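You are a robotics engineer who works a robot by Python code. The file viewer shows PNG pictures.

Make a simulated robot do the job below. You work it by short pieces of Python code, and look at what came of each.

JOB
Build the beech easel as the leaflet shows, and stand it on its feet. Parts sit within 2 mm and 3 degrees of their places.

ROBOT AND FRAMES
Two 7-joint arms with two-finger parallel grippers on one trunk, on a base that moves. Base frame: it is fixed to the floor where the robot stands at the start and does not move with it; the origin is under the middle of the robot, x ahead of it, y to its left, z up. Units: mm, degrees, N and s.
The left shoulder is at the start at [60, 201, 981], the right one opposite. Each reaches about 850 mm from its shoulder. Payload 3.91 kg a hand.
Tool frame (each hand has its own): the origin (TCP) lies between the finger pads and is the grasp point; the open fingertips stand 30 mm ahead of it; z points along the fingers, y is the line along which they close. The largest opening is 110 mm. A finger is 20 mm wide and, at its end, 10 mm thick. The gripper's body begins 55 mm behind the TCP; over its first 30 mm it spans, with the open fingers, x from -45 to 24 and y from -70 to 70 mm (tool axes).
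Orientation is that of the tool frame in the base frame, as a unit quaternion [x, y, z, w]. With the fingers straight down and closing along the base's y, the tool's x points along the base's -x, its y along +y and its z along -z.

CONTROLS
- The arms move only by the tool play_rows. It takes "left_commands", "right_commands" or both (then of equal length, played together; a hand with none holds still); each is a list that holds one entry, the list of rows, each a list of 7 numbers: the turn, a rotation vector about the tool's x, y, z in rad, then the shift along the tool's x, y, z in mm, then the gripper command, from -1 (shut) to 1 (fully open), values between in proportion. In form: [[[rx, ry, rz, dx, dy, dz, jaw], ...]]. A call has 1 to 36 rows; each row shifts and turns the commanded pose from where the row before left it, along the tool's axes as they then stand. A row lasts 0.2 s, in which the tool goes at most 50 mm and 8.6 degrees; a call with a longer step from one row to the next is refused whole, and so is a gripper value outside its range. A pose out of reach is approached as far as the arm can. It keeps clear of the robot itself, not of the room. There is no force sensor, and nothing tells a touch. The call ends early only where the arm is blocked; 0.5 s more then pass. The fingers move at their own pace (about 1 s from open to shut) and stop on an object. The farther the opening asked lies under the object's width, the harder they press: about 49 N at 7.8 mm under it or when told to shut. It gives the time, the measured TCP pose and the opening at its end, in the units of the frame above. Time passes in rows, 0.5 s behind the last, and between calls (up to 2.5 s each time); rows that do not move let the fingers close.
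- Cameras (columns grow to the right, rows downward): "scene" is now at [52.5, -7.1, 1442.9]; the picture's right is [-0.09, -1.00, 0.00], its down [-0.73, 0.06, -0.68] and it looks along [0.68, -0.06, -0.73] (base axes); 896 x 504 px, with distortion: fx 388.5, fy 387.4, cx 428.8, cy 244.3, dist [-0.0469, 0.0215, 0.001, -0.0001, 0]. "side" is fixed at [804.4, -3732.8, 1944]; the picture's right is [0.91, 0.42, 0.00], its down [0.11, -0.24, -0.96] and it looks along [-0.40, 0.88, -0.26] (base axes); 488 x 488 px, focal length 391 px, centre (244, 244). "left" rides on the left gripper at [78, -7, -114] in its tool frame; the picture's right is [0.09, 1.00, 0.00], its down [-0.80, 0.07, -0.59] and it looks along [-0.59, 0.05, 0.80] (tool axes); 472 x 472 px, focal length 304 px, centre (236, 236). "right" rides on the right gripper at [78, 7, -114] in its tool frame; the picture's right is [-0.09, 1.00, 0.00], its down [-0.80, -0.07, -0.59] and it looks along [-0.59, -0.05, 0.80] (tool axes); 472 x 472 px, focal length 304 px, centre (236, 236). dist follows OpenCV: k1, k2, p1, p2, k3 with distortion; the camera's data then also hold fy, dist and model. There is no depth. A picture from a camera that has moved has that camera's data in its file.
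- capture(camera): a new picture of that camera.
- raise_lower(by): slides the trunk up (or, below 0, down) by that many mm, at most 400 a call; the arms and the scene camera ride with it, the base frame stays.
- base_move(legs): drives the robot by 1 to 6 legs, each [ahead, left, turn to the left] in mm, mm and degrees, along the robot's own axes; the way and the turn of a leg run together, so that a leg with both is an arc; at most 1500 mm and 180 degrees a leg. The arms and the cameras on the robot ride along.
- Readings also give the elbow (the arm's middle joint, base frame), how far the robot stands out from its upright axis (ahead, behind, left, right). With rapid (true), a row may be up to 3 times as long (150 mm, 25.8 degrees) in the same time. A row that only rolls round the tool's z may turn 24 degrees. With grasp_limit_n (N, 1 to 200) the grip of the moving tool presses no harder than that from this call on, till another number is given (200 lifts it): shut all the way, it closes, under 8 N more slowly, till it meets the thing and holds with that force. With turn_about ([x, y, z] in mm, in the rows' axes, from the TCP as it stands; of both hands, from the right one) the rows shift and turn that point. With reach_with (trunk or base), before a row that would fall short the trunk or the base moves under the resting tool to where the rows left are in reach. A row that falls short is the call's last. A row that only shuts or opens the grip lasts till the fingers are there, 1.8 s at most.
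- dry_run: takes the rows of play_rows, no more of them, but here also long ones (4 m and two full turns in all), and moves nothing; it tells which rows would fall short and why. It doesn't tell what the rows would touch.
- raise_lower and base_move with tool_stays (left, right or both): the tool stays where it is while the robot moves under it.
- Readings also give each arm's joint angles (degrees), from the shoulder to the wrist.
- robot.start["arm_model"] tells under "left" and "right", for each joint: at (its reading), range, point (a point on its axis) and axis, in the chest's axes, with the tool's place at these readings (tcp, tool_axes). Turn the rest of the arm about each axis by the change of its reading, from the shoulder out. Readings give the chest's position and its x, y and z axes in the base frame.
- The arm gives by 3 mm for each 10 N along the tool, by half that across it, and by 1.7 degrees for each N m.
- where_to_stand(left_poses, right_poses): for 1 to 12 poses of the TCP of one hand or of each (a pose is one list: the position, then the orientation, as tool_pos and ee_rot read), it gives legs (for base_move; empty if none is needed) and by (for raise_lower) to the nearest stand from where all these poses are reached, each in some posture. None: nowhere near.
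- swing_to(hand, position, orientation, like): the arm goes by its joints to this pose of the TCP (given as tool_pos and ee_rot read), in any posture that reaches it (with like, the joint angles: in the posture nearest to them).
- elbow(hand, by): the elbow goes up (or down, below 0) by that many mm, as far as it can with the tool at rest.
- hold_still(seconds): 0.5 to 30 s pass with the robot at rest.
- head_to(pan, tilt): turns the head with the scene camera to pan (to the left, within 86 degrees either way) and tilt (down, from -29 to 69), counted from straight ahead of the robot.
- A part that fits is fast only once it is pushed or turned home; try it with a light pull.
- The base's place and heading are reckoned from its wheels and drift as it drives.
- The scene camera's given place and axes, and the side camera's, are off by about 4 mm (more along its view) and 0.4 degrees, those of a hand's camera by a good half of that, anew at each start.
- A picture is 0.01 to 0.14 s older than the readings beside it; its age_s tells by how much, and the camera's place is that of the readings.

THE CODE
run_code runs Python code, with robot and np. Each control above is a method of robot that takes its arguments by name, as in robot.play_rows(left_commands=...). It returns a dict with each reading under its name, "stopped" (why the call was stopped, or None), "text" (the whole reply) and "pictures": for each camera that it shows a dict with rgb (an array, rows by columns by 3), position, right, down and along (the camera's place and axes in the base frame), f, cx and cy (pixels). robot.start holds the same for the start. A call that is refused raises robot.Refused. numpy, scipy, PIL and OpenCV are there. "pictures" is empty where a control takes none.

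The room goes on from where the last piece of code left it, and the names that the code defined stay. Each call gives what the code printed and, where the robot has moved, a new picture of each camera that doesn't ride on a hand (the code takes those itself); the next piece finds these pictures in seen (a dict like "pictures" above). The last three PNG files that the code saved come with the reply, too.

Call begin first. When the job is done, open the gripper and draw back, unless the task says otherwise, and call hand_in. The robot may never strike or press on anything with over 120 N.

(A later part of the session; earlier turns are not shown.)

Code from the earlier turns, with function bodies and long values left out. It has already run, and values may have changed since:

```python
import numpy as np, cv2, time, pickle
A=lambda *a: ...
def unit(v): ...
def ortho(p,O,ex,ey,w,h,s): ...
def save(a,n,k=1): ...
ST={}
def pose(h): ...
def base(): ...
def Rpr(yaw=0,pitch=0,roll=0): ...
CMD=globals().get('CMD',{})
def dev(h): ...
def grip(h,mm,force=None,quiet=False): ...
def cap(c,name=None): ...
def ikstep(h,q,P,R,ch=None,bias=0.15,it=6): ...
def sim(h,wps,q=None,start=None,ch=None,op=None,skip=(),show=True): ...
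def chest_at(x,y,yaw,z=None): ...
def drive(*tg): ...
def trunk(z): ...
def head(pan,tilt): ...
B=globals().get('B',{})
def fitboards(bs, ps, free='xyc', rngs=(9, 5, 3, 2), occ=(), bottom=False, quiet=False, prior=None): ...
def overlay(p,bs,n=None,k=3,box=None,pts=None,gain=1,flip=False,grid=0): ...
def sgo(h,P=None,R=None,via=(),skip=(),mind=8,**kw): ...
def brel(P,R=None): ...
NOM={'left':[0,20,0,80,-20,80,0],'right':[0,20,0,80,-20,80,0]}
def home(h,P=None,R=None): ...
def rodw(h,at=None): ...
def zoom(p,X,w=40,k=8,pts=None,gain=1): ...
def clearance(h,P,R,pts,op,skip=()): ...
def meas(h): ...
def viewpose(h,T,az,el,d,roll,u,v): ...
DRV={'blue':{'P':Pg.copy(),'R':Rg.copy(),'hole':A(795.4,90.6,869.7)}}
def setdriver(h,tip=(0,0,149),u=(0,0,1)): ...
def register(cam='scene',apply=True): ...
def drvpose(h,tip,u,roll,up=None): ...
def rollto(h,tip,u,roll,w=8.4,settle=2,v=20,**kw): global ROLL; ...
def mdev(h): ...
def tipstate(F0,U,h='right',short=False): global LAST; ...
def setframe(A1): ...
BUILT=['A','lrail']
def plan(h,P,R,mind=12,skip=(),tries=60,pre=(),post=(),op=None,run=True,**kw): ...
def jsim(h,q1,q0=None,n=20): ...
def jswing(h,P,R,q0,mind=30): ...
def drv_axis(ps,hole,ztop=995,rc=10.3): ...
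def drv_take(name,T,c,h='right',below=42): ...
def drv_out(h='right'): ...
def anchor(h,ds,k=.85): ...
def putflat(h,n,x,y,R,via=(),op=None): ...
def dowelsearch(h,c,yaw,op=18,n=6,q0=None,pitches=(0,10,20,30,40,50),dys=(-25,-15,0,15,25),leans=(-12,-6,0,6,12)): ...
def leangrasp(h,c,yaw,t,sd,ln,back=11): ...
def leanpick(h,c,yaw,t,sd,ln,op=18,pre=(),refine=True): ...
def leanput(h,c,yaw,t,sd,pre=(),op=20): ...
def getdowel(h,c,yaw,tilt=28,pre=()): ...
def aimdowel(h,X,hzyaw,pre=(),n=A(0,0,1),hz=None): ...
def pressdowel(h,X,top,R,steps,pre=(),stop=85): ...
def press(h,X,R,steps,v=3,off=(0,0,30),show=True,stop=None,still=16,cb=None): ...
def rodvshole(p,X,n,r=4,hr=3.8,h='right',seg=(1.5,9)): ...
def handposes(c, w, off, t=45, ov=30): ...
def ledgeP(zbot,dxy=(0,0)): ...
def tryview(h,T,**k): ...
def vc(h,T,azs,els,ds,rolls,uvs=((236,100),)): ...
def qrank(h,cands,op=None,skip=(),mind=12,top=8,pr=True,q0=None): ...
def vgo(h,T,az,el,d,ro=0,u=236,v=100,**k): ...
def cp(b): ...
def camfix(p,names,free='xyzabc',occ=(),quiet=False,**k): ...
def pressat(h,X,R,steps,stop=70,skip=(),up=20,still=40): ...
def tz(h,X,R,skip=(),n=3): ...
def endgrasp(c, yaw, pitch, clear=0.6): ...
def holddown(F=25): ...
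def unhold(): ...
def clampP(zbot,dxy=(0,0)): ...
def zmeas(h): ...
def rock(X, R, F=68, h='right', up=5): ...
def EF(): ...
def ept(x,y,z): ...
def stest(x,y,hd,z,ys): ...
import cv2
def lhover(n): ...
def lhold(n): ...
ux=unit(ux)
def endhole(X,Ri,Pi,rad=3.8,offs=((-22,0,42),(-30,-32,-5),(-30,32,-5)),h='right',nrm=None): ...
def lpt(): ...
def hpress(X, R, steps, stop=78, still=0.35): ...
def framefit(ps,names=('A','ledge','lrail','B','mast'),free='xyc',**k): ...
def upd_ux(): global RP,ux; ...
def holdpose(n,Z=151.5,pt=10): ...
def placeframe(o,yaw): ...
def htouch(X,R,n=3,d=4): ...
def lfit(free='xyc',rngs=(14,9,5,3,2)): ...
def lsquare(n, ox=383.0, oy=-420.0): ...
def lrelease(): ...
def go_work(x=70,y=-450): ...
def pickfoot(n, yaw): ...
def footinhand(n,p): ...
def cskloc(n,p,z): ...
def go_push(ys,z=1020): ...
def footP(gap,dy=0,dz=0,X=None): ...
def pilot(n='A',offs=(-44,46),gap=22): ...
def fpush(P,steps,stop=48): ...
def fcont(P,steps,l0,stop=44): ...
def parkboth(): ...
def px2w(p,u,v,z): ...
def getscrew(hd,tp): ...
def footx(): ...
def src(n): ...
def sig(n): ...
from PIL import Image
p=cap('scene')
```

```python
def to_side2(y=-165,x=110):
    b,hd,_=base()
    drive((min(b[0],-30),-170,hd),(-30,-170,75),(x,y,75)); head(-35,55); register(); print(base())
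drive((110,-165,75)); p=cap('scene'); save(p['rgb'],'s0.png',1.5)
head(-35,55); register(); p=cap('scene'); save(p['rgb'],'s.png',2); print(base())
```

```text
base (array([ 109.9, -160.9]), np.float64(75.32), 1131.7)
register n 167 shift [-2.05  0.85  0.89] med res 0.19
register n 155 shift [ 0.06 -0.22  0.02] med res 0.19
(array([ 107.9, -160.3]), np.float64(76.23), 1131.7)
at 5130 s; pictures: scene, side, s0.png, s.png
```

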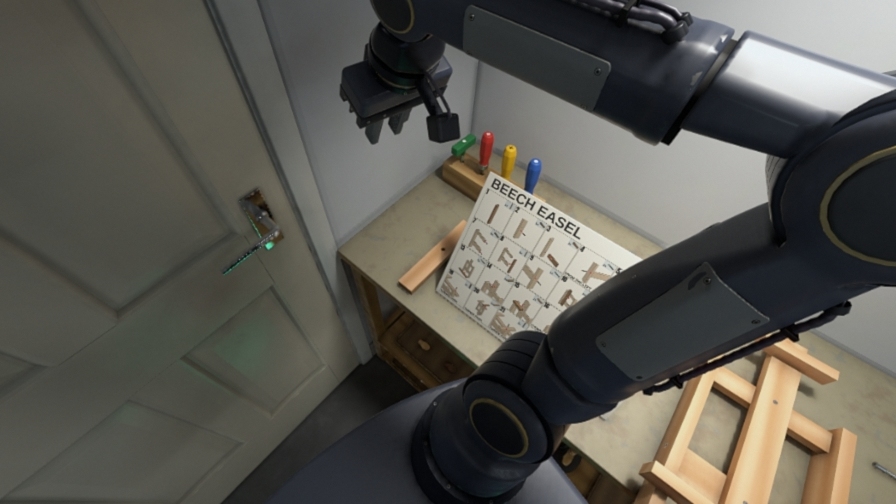

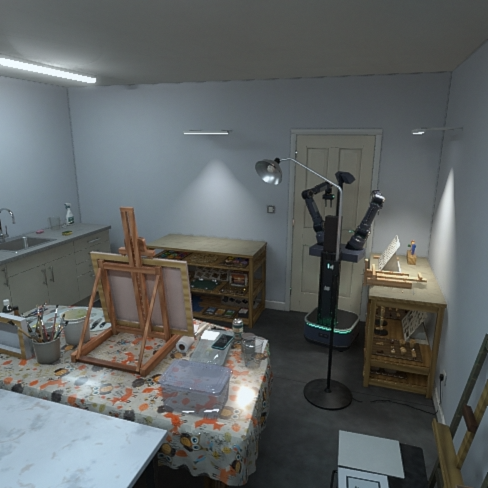

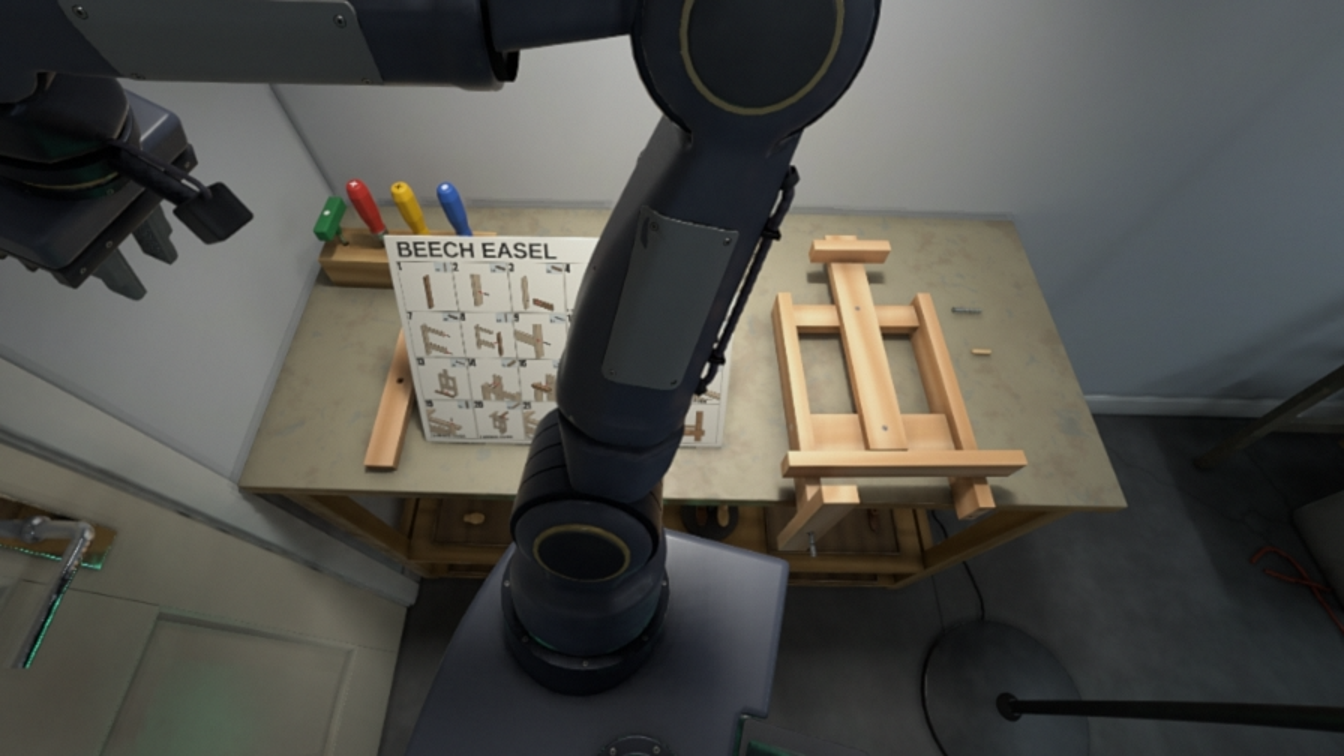

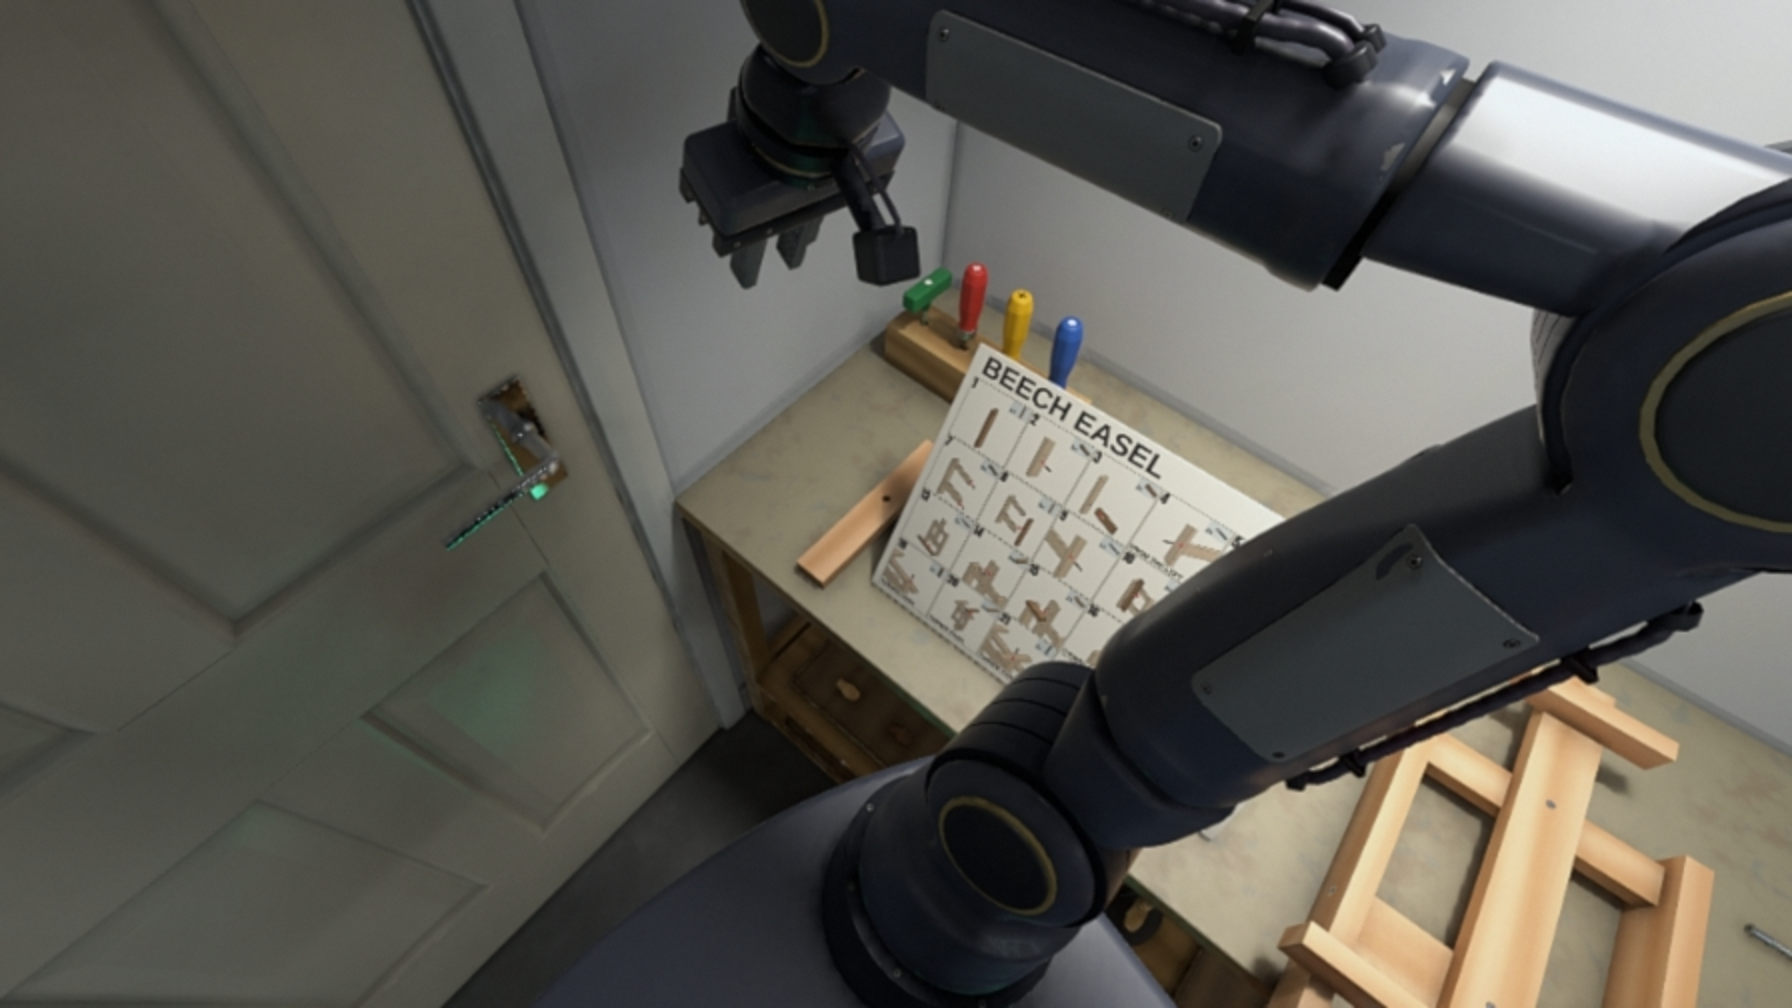

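```python
import dis
def mini(n):
    f=globals()[n]; out=[];ln=None
    for i in dis.get_instructions(f):
        if i.opname in('RESUME','PUSH_NULL','PRECALL','CACHE','COPY','NOP'): continue
        if i.opname.startswith('LOAD'): out.append(str(i.argval)[:28] if i.opname!='LOAD_ATTR' else '.'+i.argval)
        elif i.opname.startswith('STORE'): out.append('=>'+str(i.argval)+';')
        elif i.opname=='BINARY_OP': out.append(i.argrepr)
        elif i.opname.startswith('CALL'): out.append('call%s'%i.arg)
        elif i.opname=='POP_TOP': out.append(';')
        elif i.opname=='KW_NAMES': out.append('kw'+str(f.__code__.co_consts[i.arg]))
        elif i.opname=='BINARY_SUBSCR': out.append('[]')
        elif i.opname=='UNARY_NEGATIVE': out.append('neg')
        elif i.opname=='COMPARE_OP': out.append(i.argrepr)
        else: out.append('<'+i.opname[:9].lower()+'>')
    print(n+':',' '.join(out),'\n')
for n in ['drv_take','drv_axis','drv_out','drv_put','stroke']: mini(n)
```

```text
drv_take: unit ('c', 'T') - call1 =>u; Rzx u Rpr 90 0 call2 None None <build_sli> 0 <build_tup> [] call2 =>('R', 'T'); ('u', 'below') * + =>P; OBST .pop name call1 =>ob; DRV name [] .update ('P', 'R') ob ('P', 'R', 'ob') call3 ; sgo ('h', 'P') u 90 * - R 48 True ('jaw', 'quiet') call5 ; anchor h mdev h call1 <build_lis> 0.6 call3 ; sgo ('h', 'P') R 15 True 5 ('v', 'quiet', 'mind') call6 ; mdev h call1 =>d; go ('h', 'P') d None 3 <binary_sl> 0.5 * - R True ('quiet',) call4 ; grip h 0 call2 ; go ('h', 'P') u 40 * - R 10 True False ('v', 'quiet', 'free') call6 ; go ('h', 'P') u 95 * - R 15 True ('v', 'quiet') call5 ; setdriver h (0, 0, 147.5) ('tip',) call2 ; <return_co> 

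drv_axis: A hole 0 [] hole 1 [] ztop call3 =>top; <build_lis> =>obs_; ps <get_iter> <for_iter> =>p; finddisc ('p', 'top') <build_lis> (0, 0, 1) <list_exte> 4.0 7 ('rng',) call5 <unpack_se> =>('X', 'r'); =>('sc', 'a'); obs_ .append p <build_lis> proj ('p', 'X') call2 0 [] <list_exte> call6 call1 ; <jump_back> <end_for> ; tri obs_ call1 <unpack_se> =>('T', 'res'); A hole 0 [] hole 1 [] 897 call3 =>('c0', 'c0'); ('T', 'top') - <build_lis> (0.45, 0.45, 0) <list_exte> * + =>c0; rodshift ('ps', 'c0') <build_lis> (0, 0, 4) <list_exte> - c0 <build_lis> (0, 0, 3) <list_exte> + rc 3 ('rng',) call5 =>('d', 'c0'); d + =>c; print top T .round 2 call1 res collar c .round 2 call1 call5 ; ('T', 'c') <build_tup> <return_va> 

drv_out: sgo h <build_lis> brel <build_lis> (400, -240, 1270) <list_exte> Rpr 0 25 call2 call2 <list_exte> call6 <build_lis> (790, 0, 1100) <list_exte> Rpr 85 5 call2 <build_tup> <build_lis> (780, -60, 1220) <list_exte> Rpr 70 30 call2 <build_tup> <build_lis> True ('via', 'quiet') <build_con> call1 ; <return_co> 

drv_put: DRV name [] hole [] =>hole; Rpr 90 0 call2 =>Rv; ROD h [] tip [] 2 [] =>('L', 'Rv'); ROD h [] tip [] <build_lis> (1, 1, 0) <list_exte> * @ =>off; <build_lis> (780, -60, 1220) <list_exte> Rpr 70 30 call2 <build_tup> <build_lis> (790, 0, 1100) <list_exte> Rpr 85 5 call2 <build_tup> <build_lis> hole 1 [] 120 bool(>) <pop_jump_> hole 0 [] hole 1 [] 30 - 1170 <build_lis> Rv <build_tup> <build_lis> <jump_forw> <build_lis> + =>via; hole 1 [] 120 bool(>) <pop_jump_> <build_lis> (790, 0, 1170) <list_exte> Rpr 85 5 call2 <build_tup> via 1 =>None; sgo ('h', 'hole') A 0 0 L 25 + call3 + off - ('Rv', 'via') True ('via', 'quiet') call5 ; cap h call1 =>p; findhole ('p', 'hole') <build_lis> (0, 0, 1) <list_exte> 5 6 ('rng',) call5 <unpack_se> =>('X', 'r'); =>('sc',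 'a'); print hole ('X', 'r') sc call4 ; sc 0.2 bool(>) <pop_jump_> None <raise_var> anchor h mdev h call1 <build_lis> 0.8 call3 ; go ('h', 'X') A 0 0 L 6 + call3 + off - Rv 10 True ('v', 'quiet') call5 ; go ('h', 'X') A 0 0 L 10 - call3 + off - Rv 5 False True ('v', 'free', 'quiet') call6 ; abs dev h call1 0 [] 2 [] call1 2.5 bool(<) <pop_jump_> None <raise_var> DRV name [] P [] 2 [] =>zt; go h A X 0 [] X 1 [] zt 4 + call3 off - Rv 12 False True ('v', 'free', 'quiet') call6 ; go h A X 0 [] X 1 [] zt 0.5 + call3 off - Rv 2 False ('v', 'free') call5 ; grip h 48 call2 ; <build_map> HELD h =>None; B .pop drvh None call2 ; B .pop drvs None call2 ; go h A X 0 [] X 1 [] 1050 call3 Rv 20 True ('v', 'quiet') call5 ; DRV name [] ob [] OBST name =>None; X DRV name [] hole =>None; cap h call1 <return_va> 

stroke: ('pitch', 'r1') r0 - * 360 / =>adv; <build_lis> =>o; rollto h F0 U 2.5 * + U r0 2 1 ('v', 'settle') call6 ; o .append tipstate F0 U call2 call1 ; rollto h F0 U ('dep', 'pre') + adv 60 * ('r1', 'r0') - / + * + U r0 60 + 6 1 ('w', 'settle') call6 ; o .append tipstate F0 U call2 call1 ; LAST s [] =>s1; rollto h F0 U ('dep', 'pre') + adv + * + U r1 call4 ; o .append tipstate F0 U call2 call1 ; LAST s [] =>s2; LAST tw [] =>tw; F0 U adv * + =>F0; rollto h F0 U dep * + U r1 2 - tw + 2 1 ('v', 'settle') call6 ; rollto h F0 U 6 * - U r1 2 - tw + 2.5 1 ('v', 'settle') call6 ; o .append tipstate F0 U call2 call1 ; LAST s [] -2.5 bool(<) <pop_jump_> None o call0 <raise_var> back <pop_jump_> r0 <jump_forw> back =>r0; rollto h F0 U 6 * - U r0 call4 ; mdev h call1 <build_lis> =>ds; rollto h F0 U 4.5 * - U r0 call4 ; ds .append mdev h call1 call1 ; anchor ('h', 'ds') call2 =>a; rollto h F0 U 2.5 * - U r0 2 ('v',) call5 ; print <build_lis> o <list_exte> anch <list_appe> a <list_appe> call6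 call0 ; ('s1', 's2') tw <build_tup> <return_va>
at 5130 s; pictures: none, as the robot has not moved
```

```python
h='right'
grip(h,48,quiet=True)
hole=DRV['blue']['hole']
_=plan(h,A([790,75,1085]),Rpr(90,0),op=48,pre=[(A([760,-20,1230]),Rpr(80,15))],mind=20)
anchor(h,[mdev(h)],.6)
p1=cap(h)
sgo(h,A([805,110,1060]),Rpr(90,0),quiet=True)
p2=cap(h)
sgo(h,A([775,90,1060]),Rpr(90,0),quiet=True)
p3=cap(h)
T,c=drv_axis([p1,p2,p3],hole)
print(ST['right_joint angles'])
save(np.hstack([zoom(q,(T+c)/2,70,4,pts=[T,c,hole]) for q in (p1,p2,p3)]),'z.png')
```

```text
plan right try 0 {}
rod offs [1.4, 0.7, 1.1] -> [-0.94  1.16  0.  ]
top [796.41  97.27 994.9 ] [0.62, 0.44, 0.84] collar [794.77  94.76 897.  ]
[16.3, 33.2, -44.9, 69.6, 11.6, 69.0, -69.2]
at 5138 s; pictures: scene, side, z.png
```

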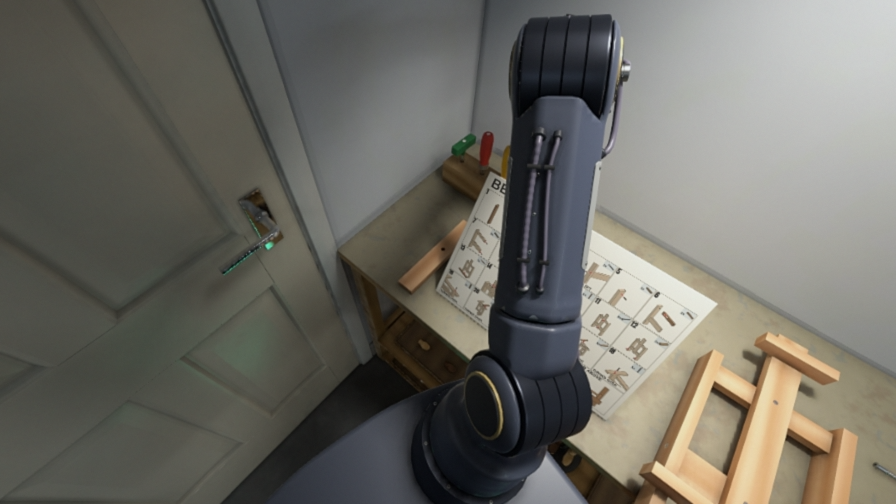

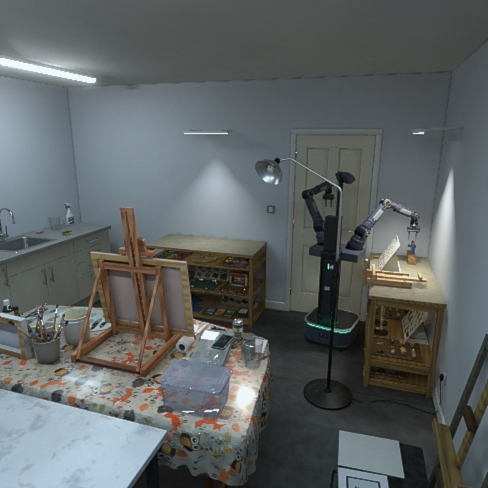

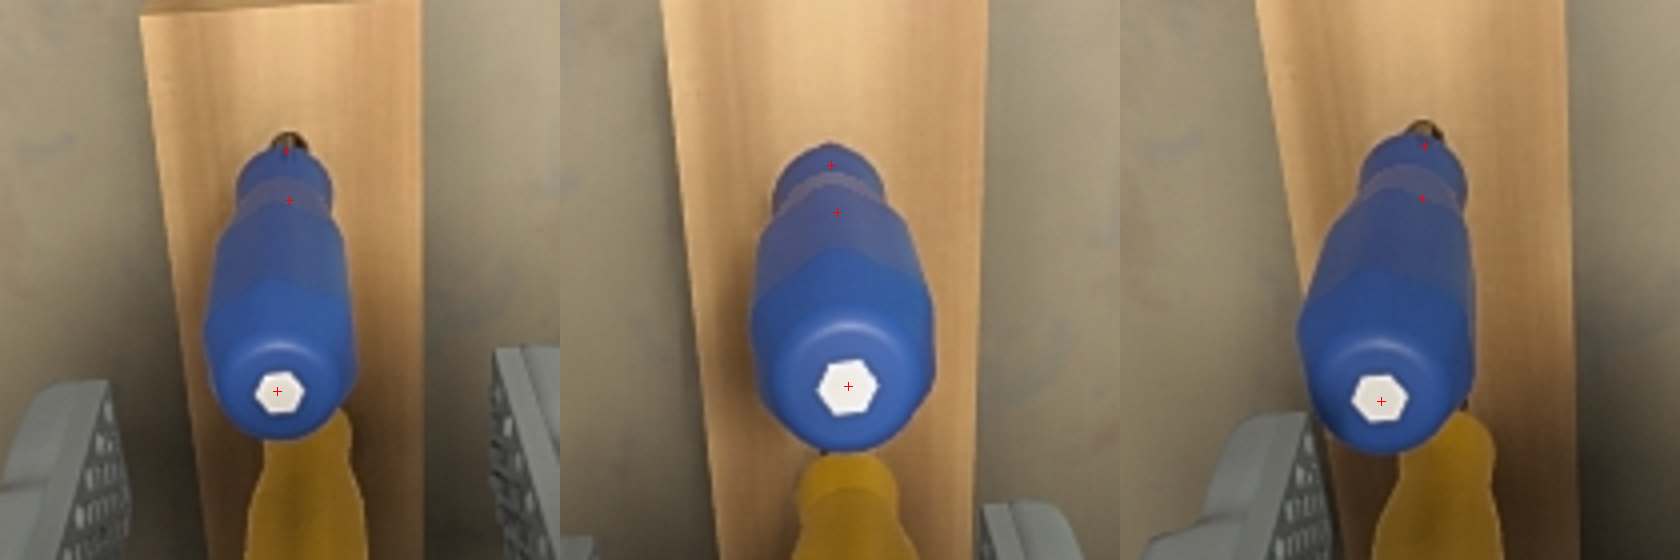

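```python
c=A([794.8,93.9,897.])
drv_take('blue',T,c)
print(ST['right_opening'],dev(h))
pr=cap(h); t,u=rodw(h,pr['right_pose'])
save(np.hstack([zoom(pr,t-u*60,90,4,pts=[t,t-u*40,t-u*80])]),'z.png')
```

```text
right opening 26.7 dev [ 0.4 -0.4  1.3] [0.  0.1 0.1]
26.7 (array([0.7, 0.4, 0.5]), array([ 0.1, -0.1, -0.1]))
at 5145 s; pictures: scene, side, z.png
```

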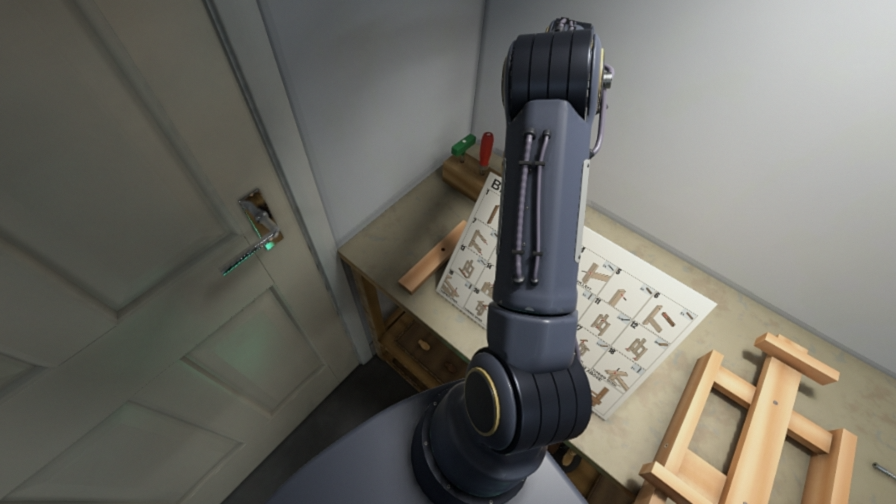

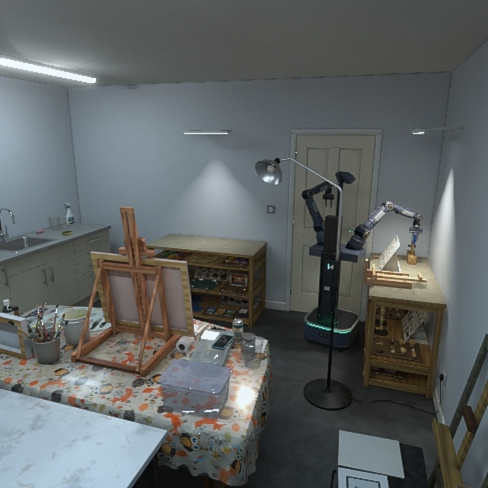

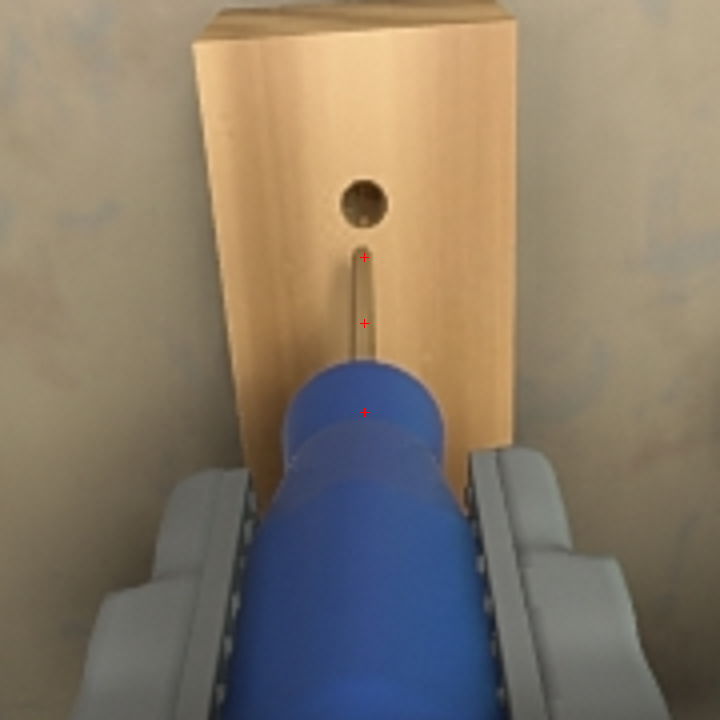

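```python
drv_out()
drive((-40,-170,75))
drive((-70,-170,10))
drive((-150,-77,-52))
trunk(1020); head(55,42)
P,R=viewpose('left',A([560,-130,925]),-10,35,370,0,236,130)
_=plan('left',P,R,mind=25); register('left'); print(base(),ST['right_opening'])
```

```text
base (array([ -40.4, -175. ]), np.float64(75.13), 1132.5)
base (array([ -72. , -165.8]), np.float64(10.23), 1132.3)
base (array([-152.3,  -73.4]), np.float64(-50.87), 1131.0)
plan left try 0 {}
register n 212 shift [ 2.51  3.03 -1.71] med res 0.29
register n 205 shift [ 0.01  0.17 -0.02] med res 0.28
(array([-149.8,  -70.2]), np.float64(-52.59), 1021.6) 26.7
at 5170 s; pictures: scene, side
```

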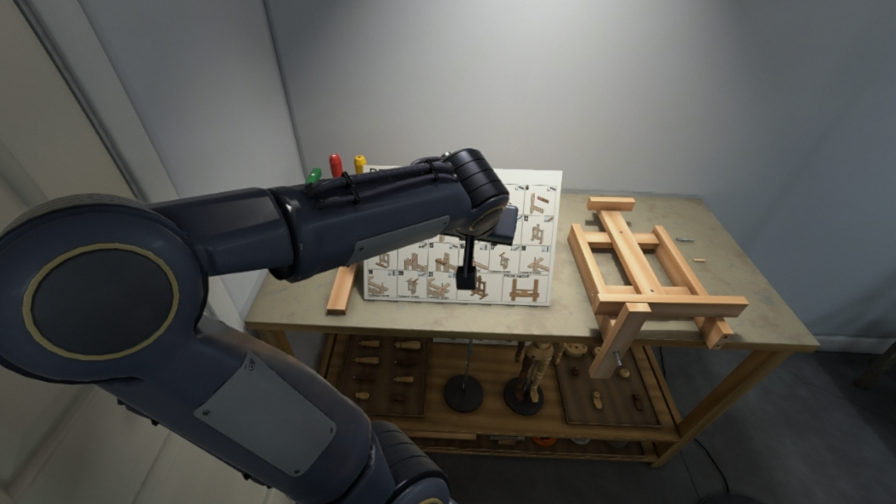

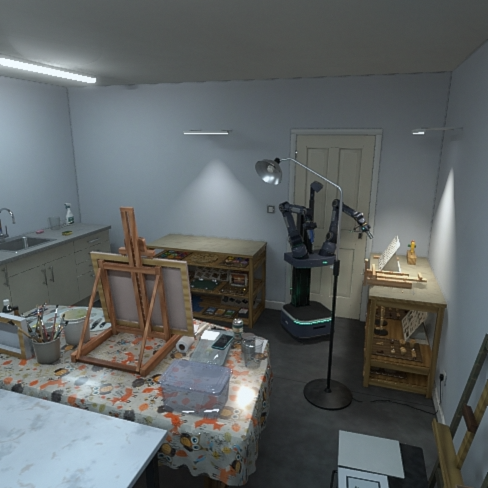

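```python
ps=cap('scene')
r=fitboards([cp(B[k]) for k in BUILT],[ps],free='xyc'); setframe(r[0]); upd_ux()
overlay(ps,r,'o.png',k=3,box=(540,170,860,390)); print(EF()[0],ux)
F0=ept(-10,15,-20); U=ux.copy(); UPV=A([0,0,1.])
print('F0',F0,B['scr'])
mini('drvpose'); mini('rollto'); mini('tipstate'); mini('jswing')
print(ST['right_joint angles'])
```

```text
fit xyc [-0.39  0.64  0.09] n 771 inl 0.96 c [ 556.6 -406.7  827.6] d [339.4  56.   20. ] ax [1.    0.017 0.   ]
[ 386.749 -419.576  827.6  ] [1.    0.017 0.   ]
F0 [ 366.585 -409.911  812.6  ] {'c': array([ 352.968, -410.454,  812.6  ]), 'R': array([[1., 0., 0.],
       [0., 1., 0.],
       [0., 0., 1.]]), 'd': array([28., 10., 10.])}
drvpose: ROD h [] =>('r', 'up'); <pop_jump_> UPV <jump_forw> up =>up; Rzx ('u', 'up') call2 Rz roll call1 @ Rzx r u [] <build_lis> (1, 0, 0) <list_exte> call2 .T @ =>R; A tip call1 ('R', 'r') tip [] @ - R <build_tup> <return_va> 

rollto: rodw h call1 <unpack_se> =>('t0', '_'); max 1 int np .ceil abs roll ROLL - call1 w / 1e-06 - call1 call1 int np .ceil np .linalg .norm A tip call1 t0 - call1 v / call1 call1 call3 =>n; CMD h [] <unpack_se> =>('P', 'R'); <build_lis> =>rows; range 1 n 1 + call2 <get_iter> <for_iter> =>i; drvpose ('h', 't0') A tip call1 t0 - i * n / + u ROLL roll ROLL - i * n / + call4 <unpack_se> =>P1; =>R1; rows .append <build_lis> map float Rot .from_matrix R .T R1 @ call1 .as_rotvec call0 call2 <list_exte> map float R .T ('P1', 'P') - @ call2 <list_exte> JAW h [] <list_appe> call1 ; P1 R1 =>('R', 'P'); <jump_back> <end_for> ; play ('h', 'rows') 0 0 0 0 0 0 JAW h [] <build_lis> <build_lis> settle * + <build_tup> <build_map> kw <dict_merg> call1 =>r; roll =>ROLL; r <return_va> 

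tipstate: meas h call1 <unpack_se> =>('Pm', 'Rm'); rodw ('h', 'Pm') Rm <build_tup> call2 <unpack_se> =>('t', 'u'); ('t', 'F0') - =>('e', 'e'); U @ =>s; rodw h call1 0 [] F0 - U @ =>sc; rv Rm CMD h [] 1 [] .T @ call1 U @ =>tw; dict ('s', 'sc') ('e', 's') U * - tw ('s', 'sc', 'lat', 'tw') call4 =>LAST; [r%d c%.1f w%.1f lat%s tw%.2 ROLL ('sc', 's') ('e', 's') U * - .round 1 call1 tw <build_tup> % <return_va> 

jswing: ikstep ('h', 'q0') A P call1 R 40 0 ('it', 'bias') call6 <unpack_se> =>('q', 'e'); =>_; jsim ('h', 'q') call2 =>c; print jswing q .round call0 round e 1 call2 c call4 ; e 1 bool(<) <pop_jump_> min c .values call0 <get_iter> v <swap> <build_lis> <swap> <get_iter> <for_iter> =>('v', 'v'); 0 [] <list_appe> <jump_back> <end_for> ; <swap> =>v; 99 <build_lis> + call1 mind bool(>=) <pop_jump_> None <raise_var> upd robot .swing_to h toB P call1 .tolist call0 quat WB R [] .T R @ call1 q .tolist call0 ('hand', 'position', 'orient call4 call1 =>r; upd robot .hold_still 0.6 ('seconds',) call1 call1 ; resync h call1 ; sync h call1 ; print r stopped [] ST h _joint angles + [] ST h _opening + [] call3 ; <return_co> <swap> ; <swap> =>v; <reraise> 

[11.9, -8.9, 24.7, 101.5, -21.7, 66.5, 14.0]
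at 5170 s; pictures: o.png
```

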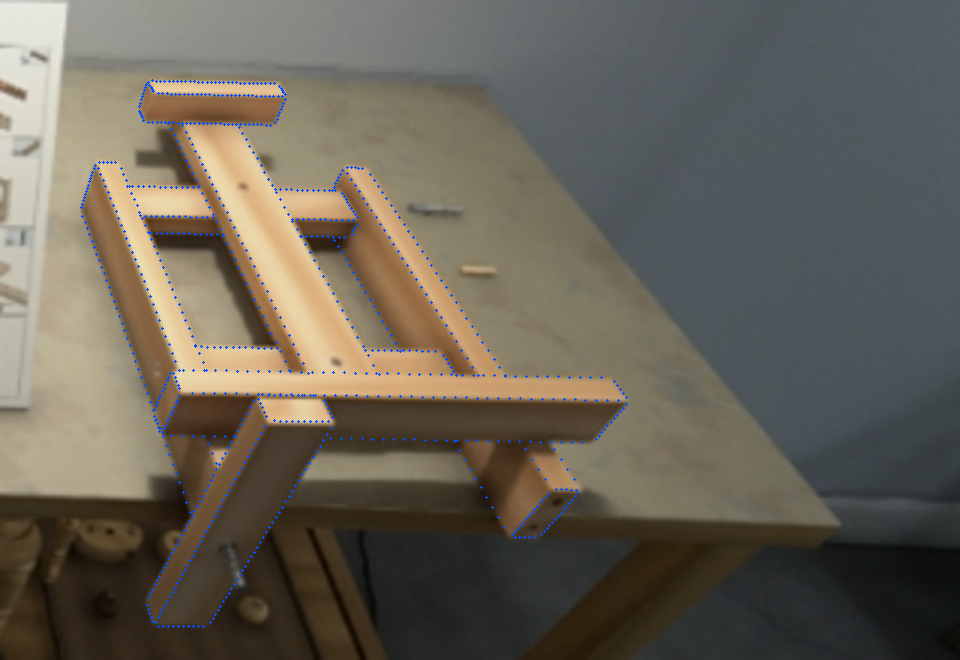

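```python
Ff=ept(-10,15,-20); F0=Ff-U*28
q0=A([-10,74,-1,110,-40,-78,-15.])
for roll in (0,38,188,338):
    P,R=drvpose(h,F0-U*40,U,roll)
    q=q0.copy(); q[6]=-15+(roll-188)
    for q7 in (-15,-150,150):
        q[6]=q7
        qq,e,_=ikstep(h,q,P,R,it=60,bias=0)
        print(roll,q7,qq.round(0),round(e,1))
mini('jsim'); print(ST['right_elbow'],pose('right')[0])
```

```text
0 -15 [ -44.   94.  -43.  115.  -15. -111. -156.] 0.0
0 -150 [ -44.   94.  -43.  115.  -15. -111. -156.] 0.0
0 150 [ 13.  76.  11. 115. -56. -70. 152.] 0.0
38 -15 [ -19.   79.  -20.  115.  -40.  -96. -147.] 0.0
38 -150 [ -13.   77.  -14.  115.  -44.  -91. -152.] 0.0
38 150 [ 54. 101.  50. 115. -60. -24. 154.] 0.0
188 -15 [ -3.  75.  -4. 115. -49. -84.  -9.] 0.0
188 -150 [ 28.  81.  25. 115. -61. -57. -29.] 0.0
188 150 [-20.  79. -21. 115. -39. -97.   4.] 0.0
338 -15 [ 31.  82.  28. 115. -62. -53. 119.] 0.0
338 -150 [ -55.  107.  -54.  115.    4. -113. -158.] 0.0
338 150 [ -6.  76.  -8. 115. -48. -87. 143.] 0.0
jsim: q0 <pop_jump_> A ST h _joint angles + [] call1 <jump_forw> q0 =>q0; <build_map> =>worst; np .linspace 0 1 n call3 <get_iter> <for_iter> =>t; fk ('h', 'q0') A q1 call1 q0 - t * + call2 <unpack_se> =>('P', 'R'); =>('pts', '_'); clearance ('h', 'P') ('R', 'pts') ST h _opening + [] call5 .items call0 <get_iter> <for_iter> <unpack_se> =>('k', 'v'); min worst .get k (1000000000.0, '') call2 v call2 ('worst', 'k') =>None; <jump_back> <end_for> ; <jump_back> <end_for> ; worst .items call0 <get_iter> k v <swap> <build_map> <swap> <get_iter> <for_iter> <unpack_se> =>('k', 'v'); v 0 [] 90 bool(<) <pop_jump_> <jump_back> k round float v 0 [] call1 call1 v 1 [] <build_tup> <map_add> <jump_back> <end_for> ; <swap> =>v; =>k; <return_va> <swap> ; <swap> =>v; =>k; <reraise> 

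[-342.0, -334.8, 1340.4] [ -94.161 -534.838 1158.   ]
at 5170 s; pictures: none, as the robot has not moved
```

```python
P,R=drvpose(h,F0-U*110,U,188)
qq,e,_=ikstep(h,A([-3,75,-4,115,-49,-84,-9.]),P,R,it=60,bias=0); print(qq.round(0),e,jsim(h,qq))
jswing(h,P,R,A([-3,75,-4,115,-49,-84,-9.]),mind=40); ROLL=188
print(tipstate(F0,U),ST['right_elbow'])
```

```text
[  3.  74. -11. 123. -58. -92. -13.] 5.178551593889373e-13 {}
jswing [  3.  74. -11. 123. -58. -92. -13.] 0.0 {}
None [5.0, 73.2, -9.0, 123.5, -59.2, -90.0, -14.1] 26.7
[r188 c-109.9 w-109.8 lat[-0.   1.3  0.2] tw0.14] [-29.2, -546.4, 1103.0]
at 5175 s; pictures: scene, side
```

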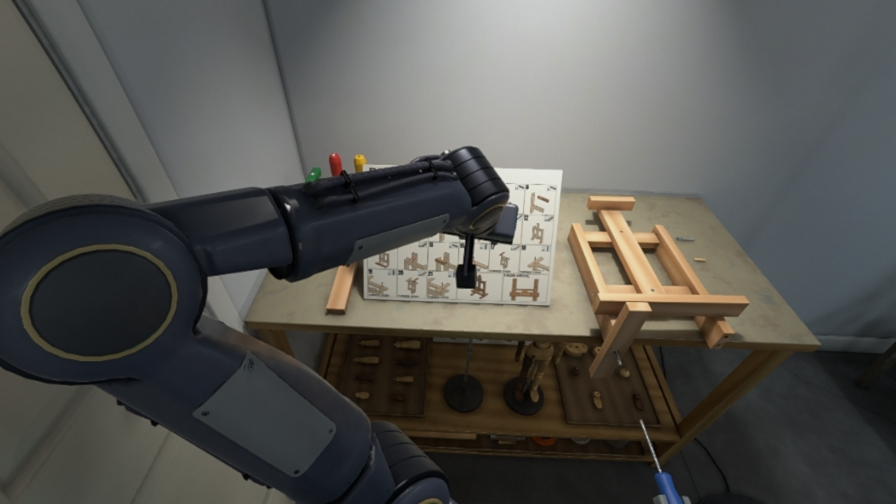

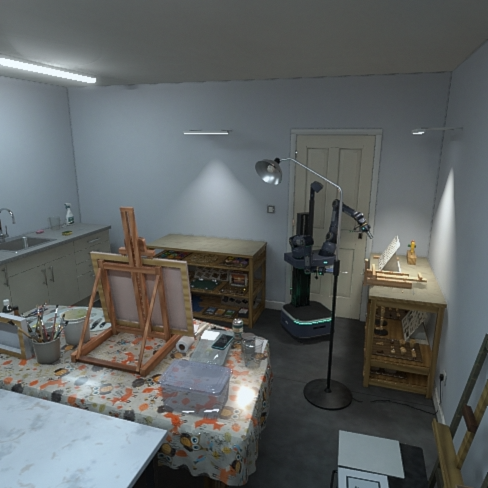

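```python
mini('vc'); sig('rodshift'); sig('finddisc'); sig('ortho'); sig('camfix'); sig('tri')
cands=[]
for az in (-90,-78,-100):
    for el in (15,30):
        for ro in (0,):
            for (u_,v_) in ((236,100),(300,100),(170,100)):
                P,R=viewpose('left',F0-U*5,az,el,170,ro,u_,v_)
                cands.append(((az,el,ro,u_,v_),P,R))
_=qrank('left',cands)
```

```text
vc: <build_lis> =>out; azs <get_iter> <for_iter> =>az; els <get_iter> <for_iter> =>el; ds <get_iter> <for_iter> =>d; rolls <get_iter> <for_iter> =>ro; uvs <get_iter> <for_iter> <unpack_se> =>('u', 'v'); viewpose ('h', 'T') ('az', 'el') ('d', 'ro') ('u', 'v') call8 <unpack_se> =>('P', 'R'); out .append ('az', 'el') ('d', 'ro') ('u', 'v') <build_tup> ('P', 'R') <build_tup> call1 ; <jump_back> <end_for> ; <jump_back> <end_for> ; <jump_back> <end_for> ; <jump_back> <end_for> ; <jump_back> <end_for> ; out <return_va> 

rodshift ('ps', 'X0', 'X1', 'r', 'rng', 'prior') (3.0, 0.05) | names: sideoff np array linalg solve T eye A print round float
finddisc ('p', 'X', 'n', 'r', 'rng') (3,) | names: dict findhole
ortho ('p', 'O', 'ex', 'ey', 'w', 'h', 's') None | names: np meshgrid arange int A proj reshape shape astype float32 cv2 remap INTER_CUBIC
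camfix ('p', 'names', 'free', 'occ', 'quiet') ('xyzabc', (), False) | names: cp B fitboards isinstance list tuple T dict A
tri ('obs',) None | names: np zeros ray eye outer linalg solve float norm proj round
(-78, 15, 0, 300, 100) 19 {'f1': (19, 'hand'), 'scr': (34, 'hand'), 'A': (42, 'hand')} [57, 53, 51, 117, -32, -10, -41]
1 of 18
at 5175 s; pictures: none, as the robot has not moved
```

```python
T_=F0-U*8
_=qrank('left',vc('left',T_,(-85,-70,-55),(10,25,40),(170,210),(0,-30,30,180),((236,100),(310,100),(160,100))),mind=25,top=14)
```

```text
(-85, 10, 170, 30, 310, 100) 32 {'drvs': (32, 'hand'), 'scr': (40, 'hand'), 'f1': (47, 'hand')} [26, 42, 11, 121, -59, -36, -32]
(-85, 10, 170, 180, 160, 100) 33 {'scr': (33, 'hand'), 'table': (38, 'fore'), 'f1': (39, 'hand')} [35, 72, 1, 102, 100, 77, -9]
(-85, 10, 210, 0, 310, 100) 40 {'f1': (40, 'hand'), 'scr': (57, 'hand'), 'A': (65, 'hand')} [59, 45, 40, 118, 82, 25, -160]
(-85, 10, 210, 0, 160, 100) 31 {'f1': (31, 'hand'), 'ledge': (35, 'hand'), 'A': (47, 'hand')} [29, 37, 7, 125, -40, -45, -17]
(-85, 10, 210, -30, 236, 100) 26 {'f1': (26, 'hand'), 'table': (36, 'hand'), 'A': (38, 'hand')} [50, 43, 25, 113, 92, 35, -137]
(-85, 10, 210, 30, 236, 100) 37 {'f1': (37, 'hand'), 'A': (60, 'hand'), 'scr': (63, 'hand')} [19, 39, -2, 129, -45, -53, -41]
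(-85, 10, 210, 30, 310, 100) 59 {'drvs': (59, 'hand'), 'scr': (61, 'hand'), 'f1': (61, 'hand')} [39, 39, 20, 126, -63, -33, -35]
(-85, 10, 210, 30, 160, 100) 29 {'f1': (29, 'hand'), 'scr': (58, 'hand'), 'A': (58, 'hand')} [11, 42, -10, 131, -30, -68, -46]
(-85, 10, 210, 180, 236, 100) 35 {'table': (35, 'hand'), 'f1': (44, 'hand'), 'scr': (60, 'hand')} [40, 70, 1, 110, 110, 81, -17]
(-85, 10, 210, 180, 310, 100) 26 {'table': (26, 'hand'), 'f1': (51, 'hand'), 'scr': (59, 'hand')} [39, 71, 1, 112, 124, 85, -22]
(-85, 10, 210, 180, 160, 100) 42 {'table': (42, 'fore'), 'scr': (58, 'hand'), 'f1': (59, 'hand')} [40, 69, 1, 106, 95, 78, -11]
(-85, 25, 170, 30, 310, 100) 26 {'f1': (26, 'hand'), 'drvs': (33, 'hand'), 'scr': (40, 'hand')} [35, 41, 32, 116, -28, -4, -58]
(-85, 25, 170, 180, 160, 100) 32 {'scr': (32, 'hand'), 'table': (42, 'hand'), 'f1': (43, 'hand')} [33, 60, 1, 111, 104, 62, -4]
(-85, 25, 210, 0, 310, 100) 29 {'f1': (29, 'hand'), 'scr': (58, 'hand'), 'A': (61, 'hand')} [43, 35, 33, 114, 57, 18, -118]
92 of 216
at 5175 s; pictures: none, as the robot has not moved
```

```python
pl=vgo('left',T_,-85,10,210,30,310,100)
for roll in (0,38,128,188,218,308,338):
    P,R=drvpose(h,F0-U*15,U,roll)
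    c_=clearance(h,P,R,[],26.7) if False else None
wps=[drvpose(h,F0-U*15,U,r_) for r_ in (188,128,68,0,68,128,188,248,308,338)]
print(sim(h,wps,show=False))
```

```text
plan left try 1 {}
(array([  8.12 ,  76.744,   9.978, 111.973, -52.796, -70.966, 132.602]), np.float64(0.24556879430913767), {'f1': (43, 'held'), 'scr': (15, 'held'), 'ohand': (40, 'held')})
at 5180 s; pictures: scene, side
```

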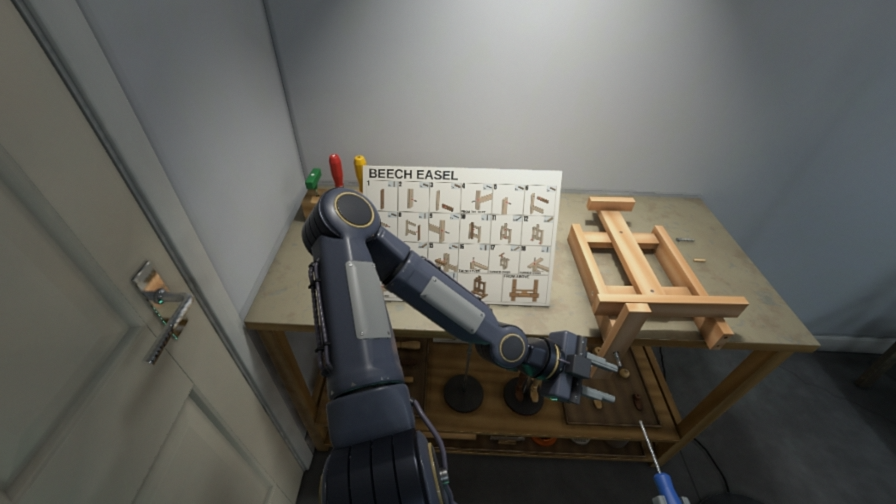

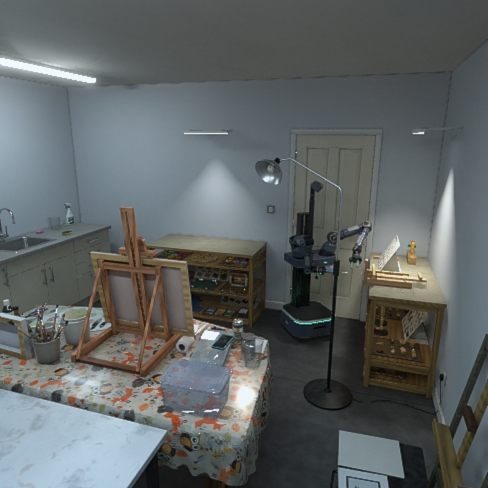

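```python
def sideview(p,X,Lb=30,La=36,w=10,s=12,gain=2.0,marks=()):
    n=unit(np.cross(U,X-p['position'])); n=n*np.sign(-n[2]) if abs(n[2])>.3 else n
    O=X-U*Lb-n*w
    a=ortho(p,O,U,n,Lb+La,2*w,s); a=np.ascontiguousarray(np.clip(a.astype(float)*gain,0,255).astype(np.uint8))
    for k in range(-Lb,La+1):
        x=int((Lb+k)*s); cv2.line(a,(x,0),(x,14 if k%5==0 else 6),(255,255,0),1)
        if k%5==0: cv2.putText(a,str(k),(x-8,28),0,.45,(255,255,0),1)
    for k in range(-w,w+1): cv2.line(a,(0,int((w+k)*s)),(14 if k%5==0 else 6,int((w+k)*s)),(255,255,0),1)
    for m in marks:
        d=unit(m-p['position']); nn=np.cross(U,n); m2=p['position']+d*((X-p['position'])@nn)/(d@nn)
        cv2.drawMarker(a,(int((m2-O)@U*s),int((m2-O)@n*s)),(255,0,0),cv2.MARKER_CROSS,10,1)
    return a
rollto(h,F0-U*40,U,188); anchor(h,[mdev(h)],.7); rollto(h,F0-U*15,U,188,v=8)
SV=[];ims=[]
for r_ in (188,278,98,8):
    rollto(h,F0-U*15,U,r_); pl=cap('left'); t,u=rodw(h,pl['right_pose']); SV.append(pl); print(tipstate(F0,U))
    ims.append(sideview(pl,F0,Lb=45,La=32,marks=[t,t-u*25,F0,Ff]))
save(np.vstack(ims),'z.png'); pr=cap(h); t,u=rodw(h,pr['right_pose']); save(zoom(pr,F0,30,10,pts=[t,F0,Ff],gain=1.5),'r.png')
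```

```text
[r188 c-15.0 w-14.3 lat[-0.   0.   0.1] tw0.09]
[r278 c-15.0 w-15.8 lat[ 0.  -1.2 -1.6] tw-0.01]
[r98 c-15.0 w-14.5 lat[-0.   0.4 -0.1] tw0.00]
[r8 c-15.0 w-15.3 lat[ 0.  -0.2 -0.4] tw0.19]
at 5195 s; pictures: scene, side, z.png, r.png
```

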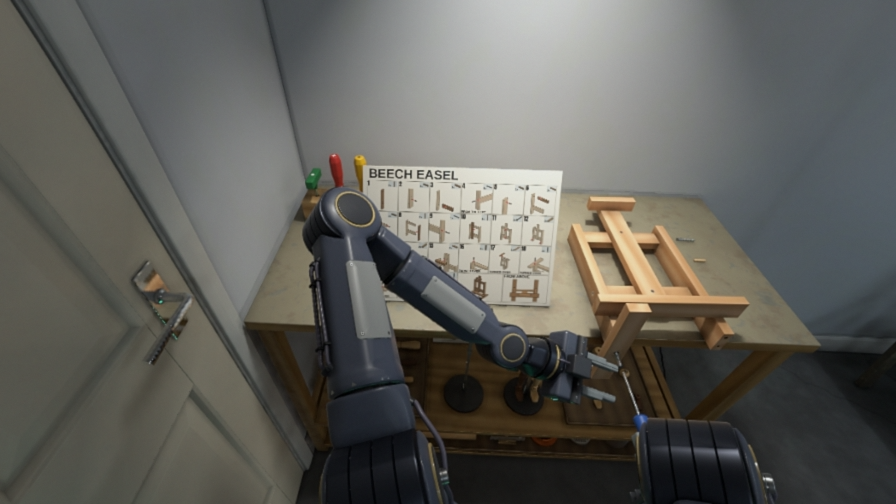

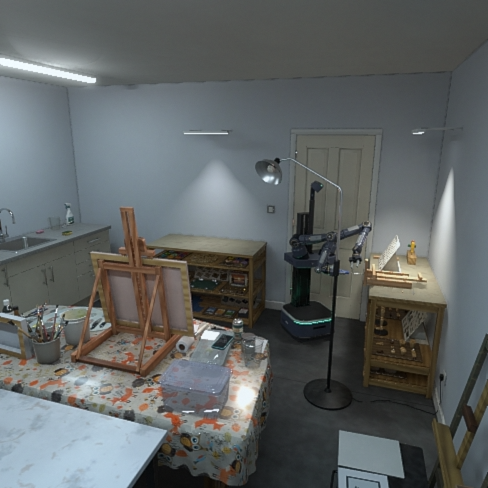

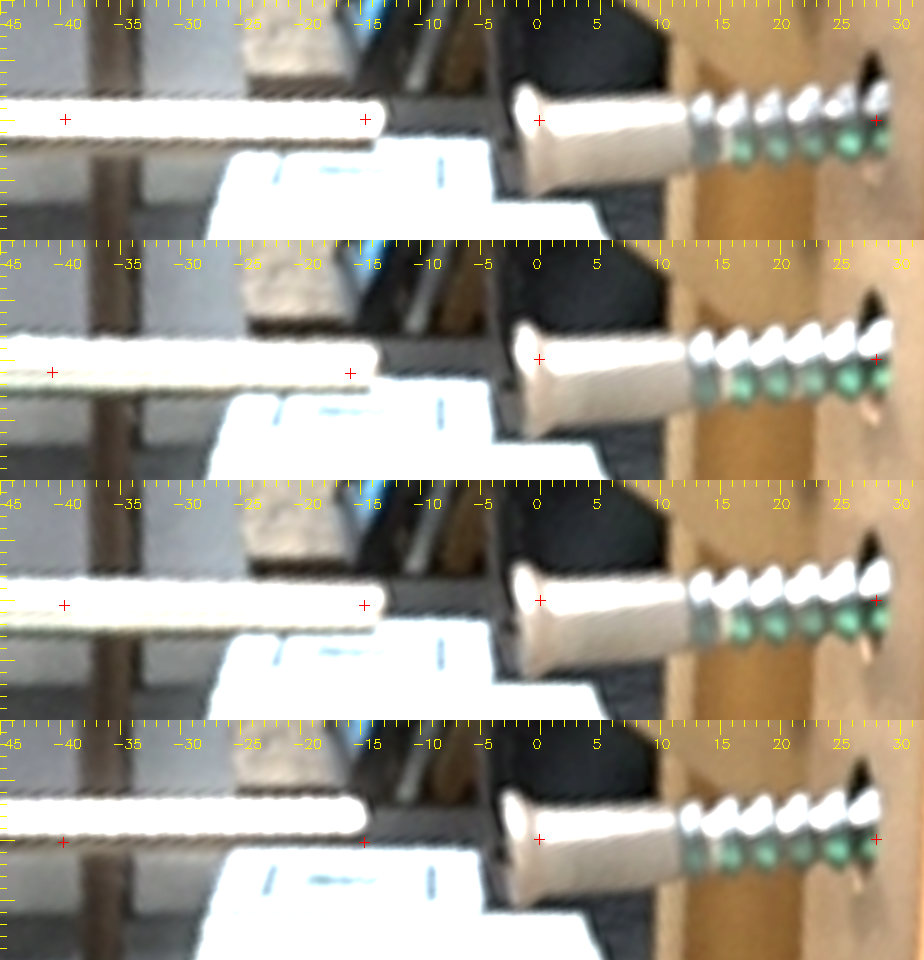

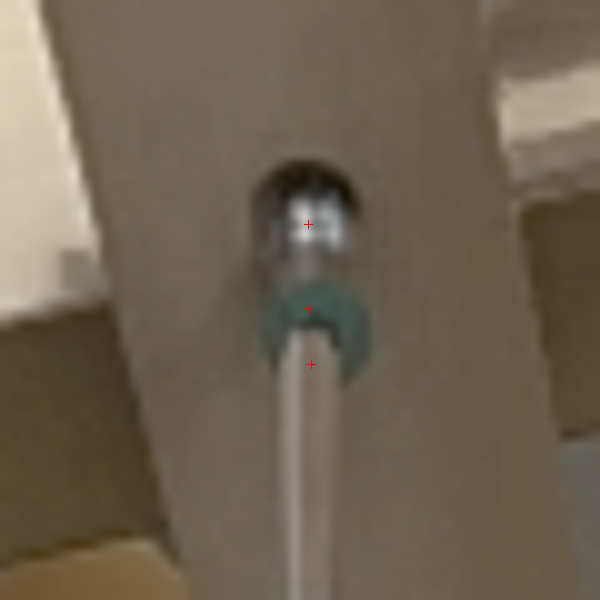

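```python
rollto(h,F0-U*45,U,38)
setdriver(h,(0.6,-0.2,149))
Pl,Rl=CMD['left']; sgo('left',Pl+A([-30,50,60]),Rl,quiet=True)
r=lhover('A'); print(ST['left_joint angles'])
```

```text
plan left try 21 {}
fit xyc [0.56 0.41 0.02] n 189 inl 0.98 c [ 557.1 -406.3  827.6] d [339.4  56.   20. ] ax [1.    0.017 0.   ]
[-10.3, 62.4, -53.7, 35.3, 20.9, 79.9, 35.9]
at 5203 s; pictures: scene, side, o.png
```

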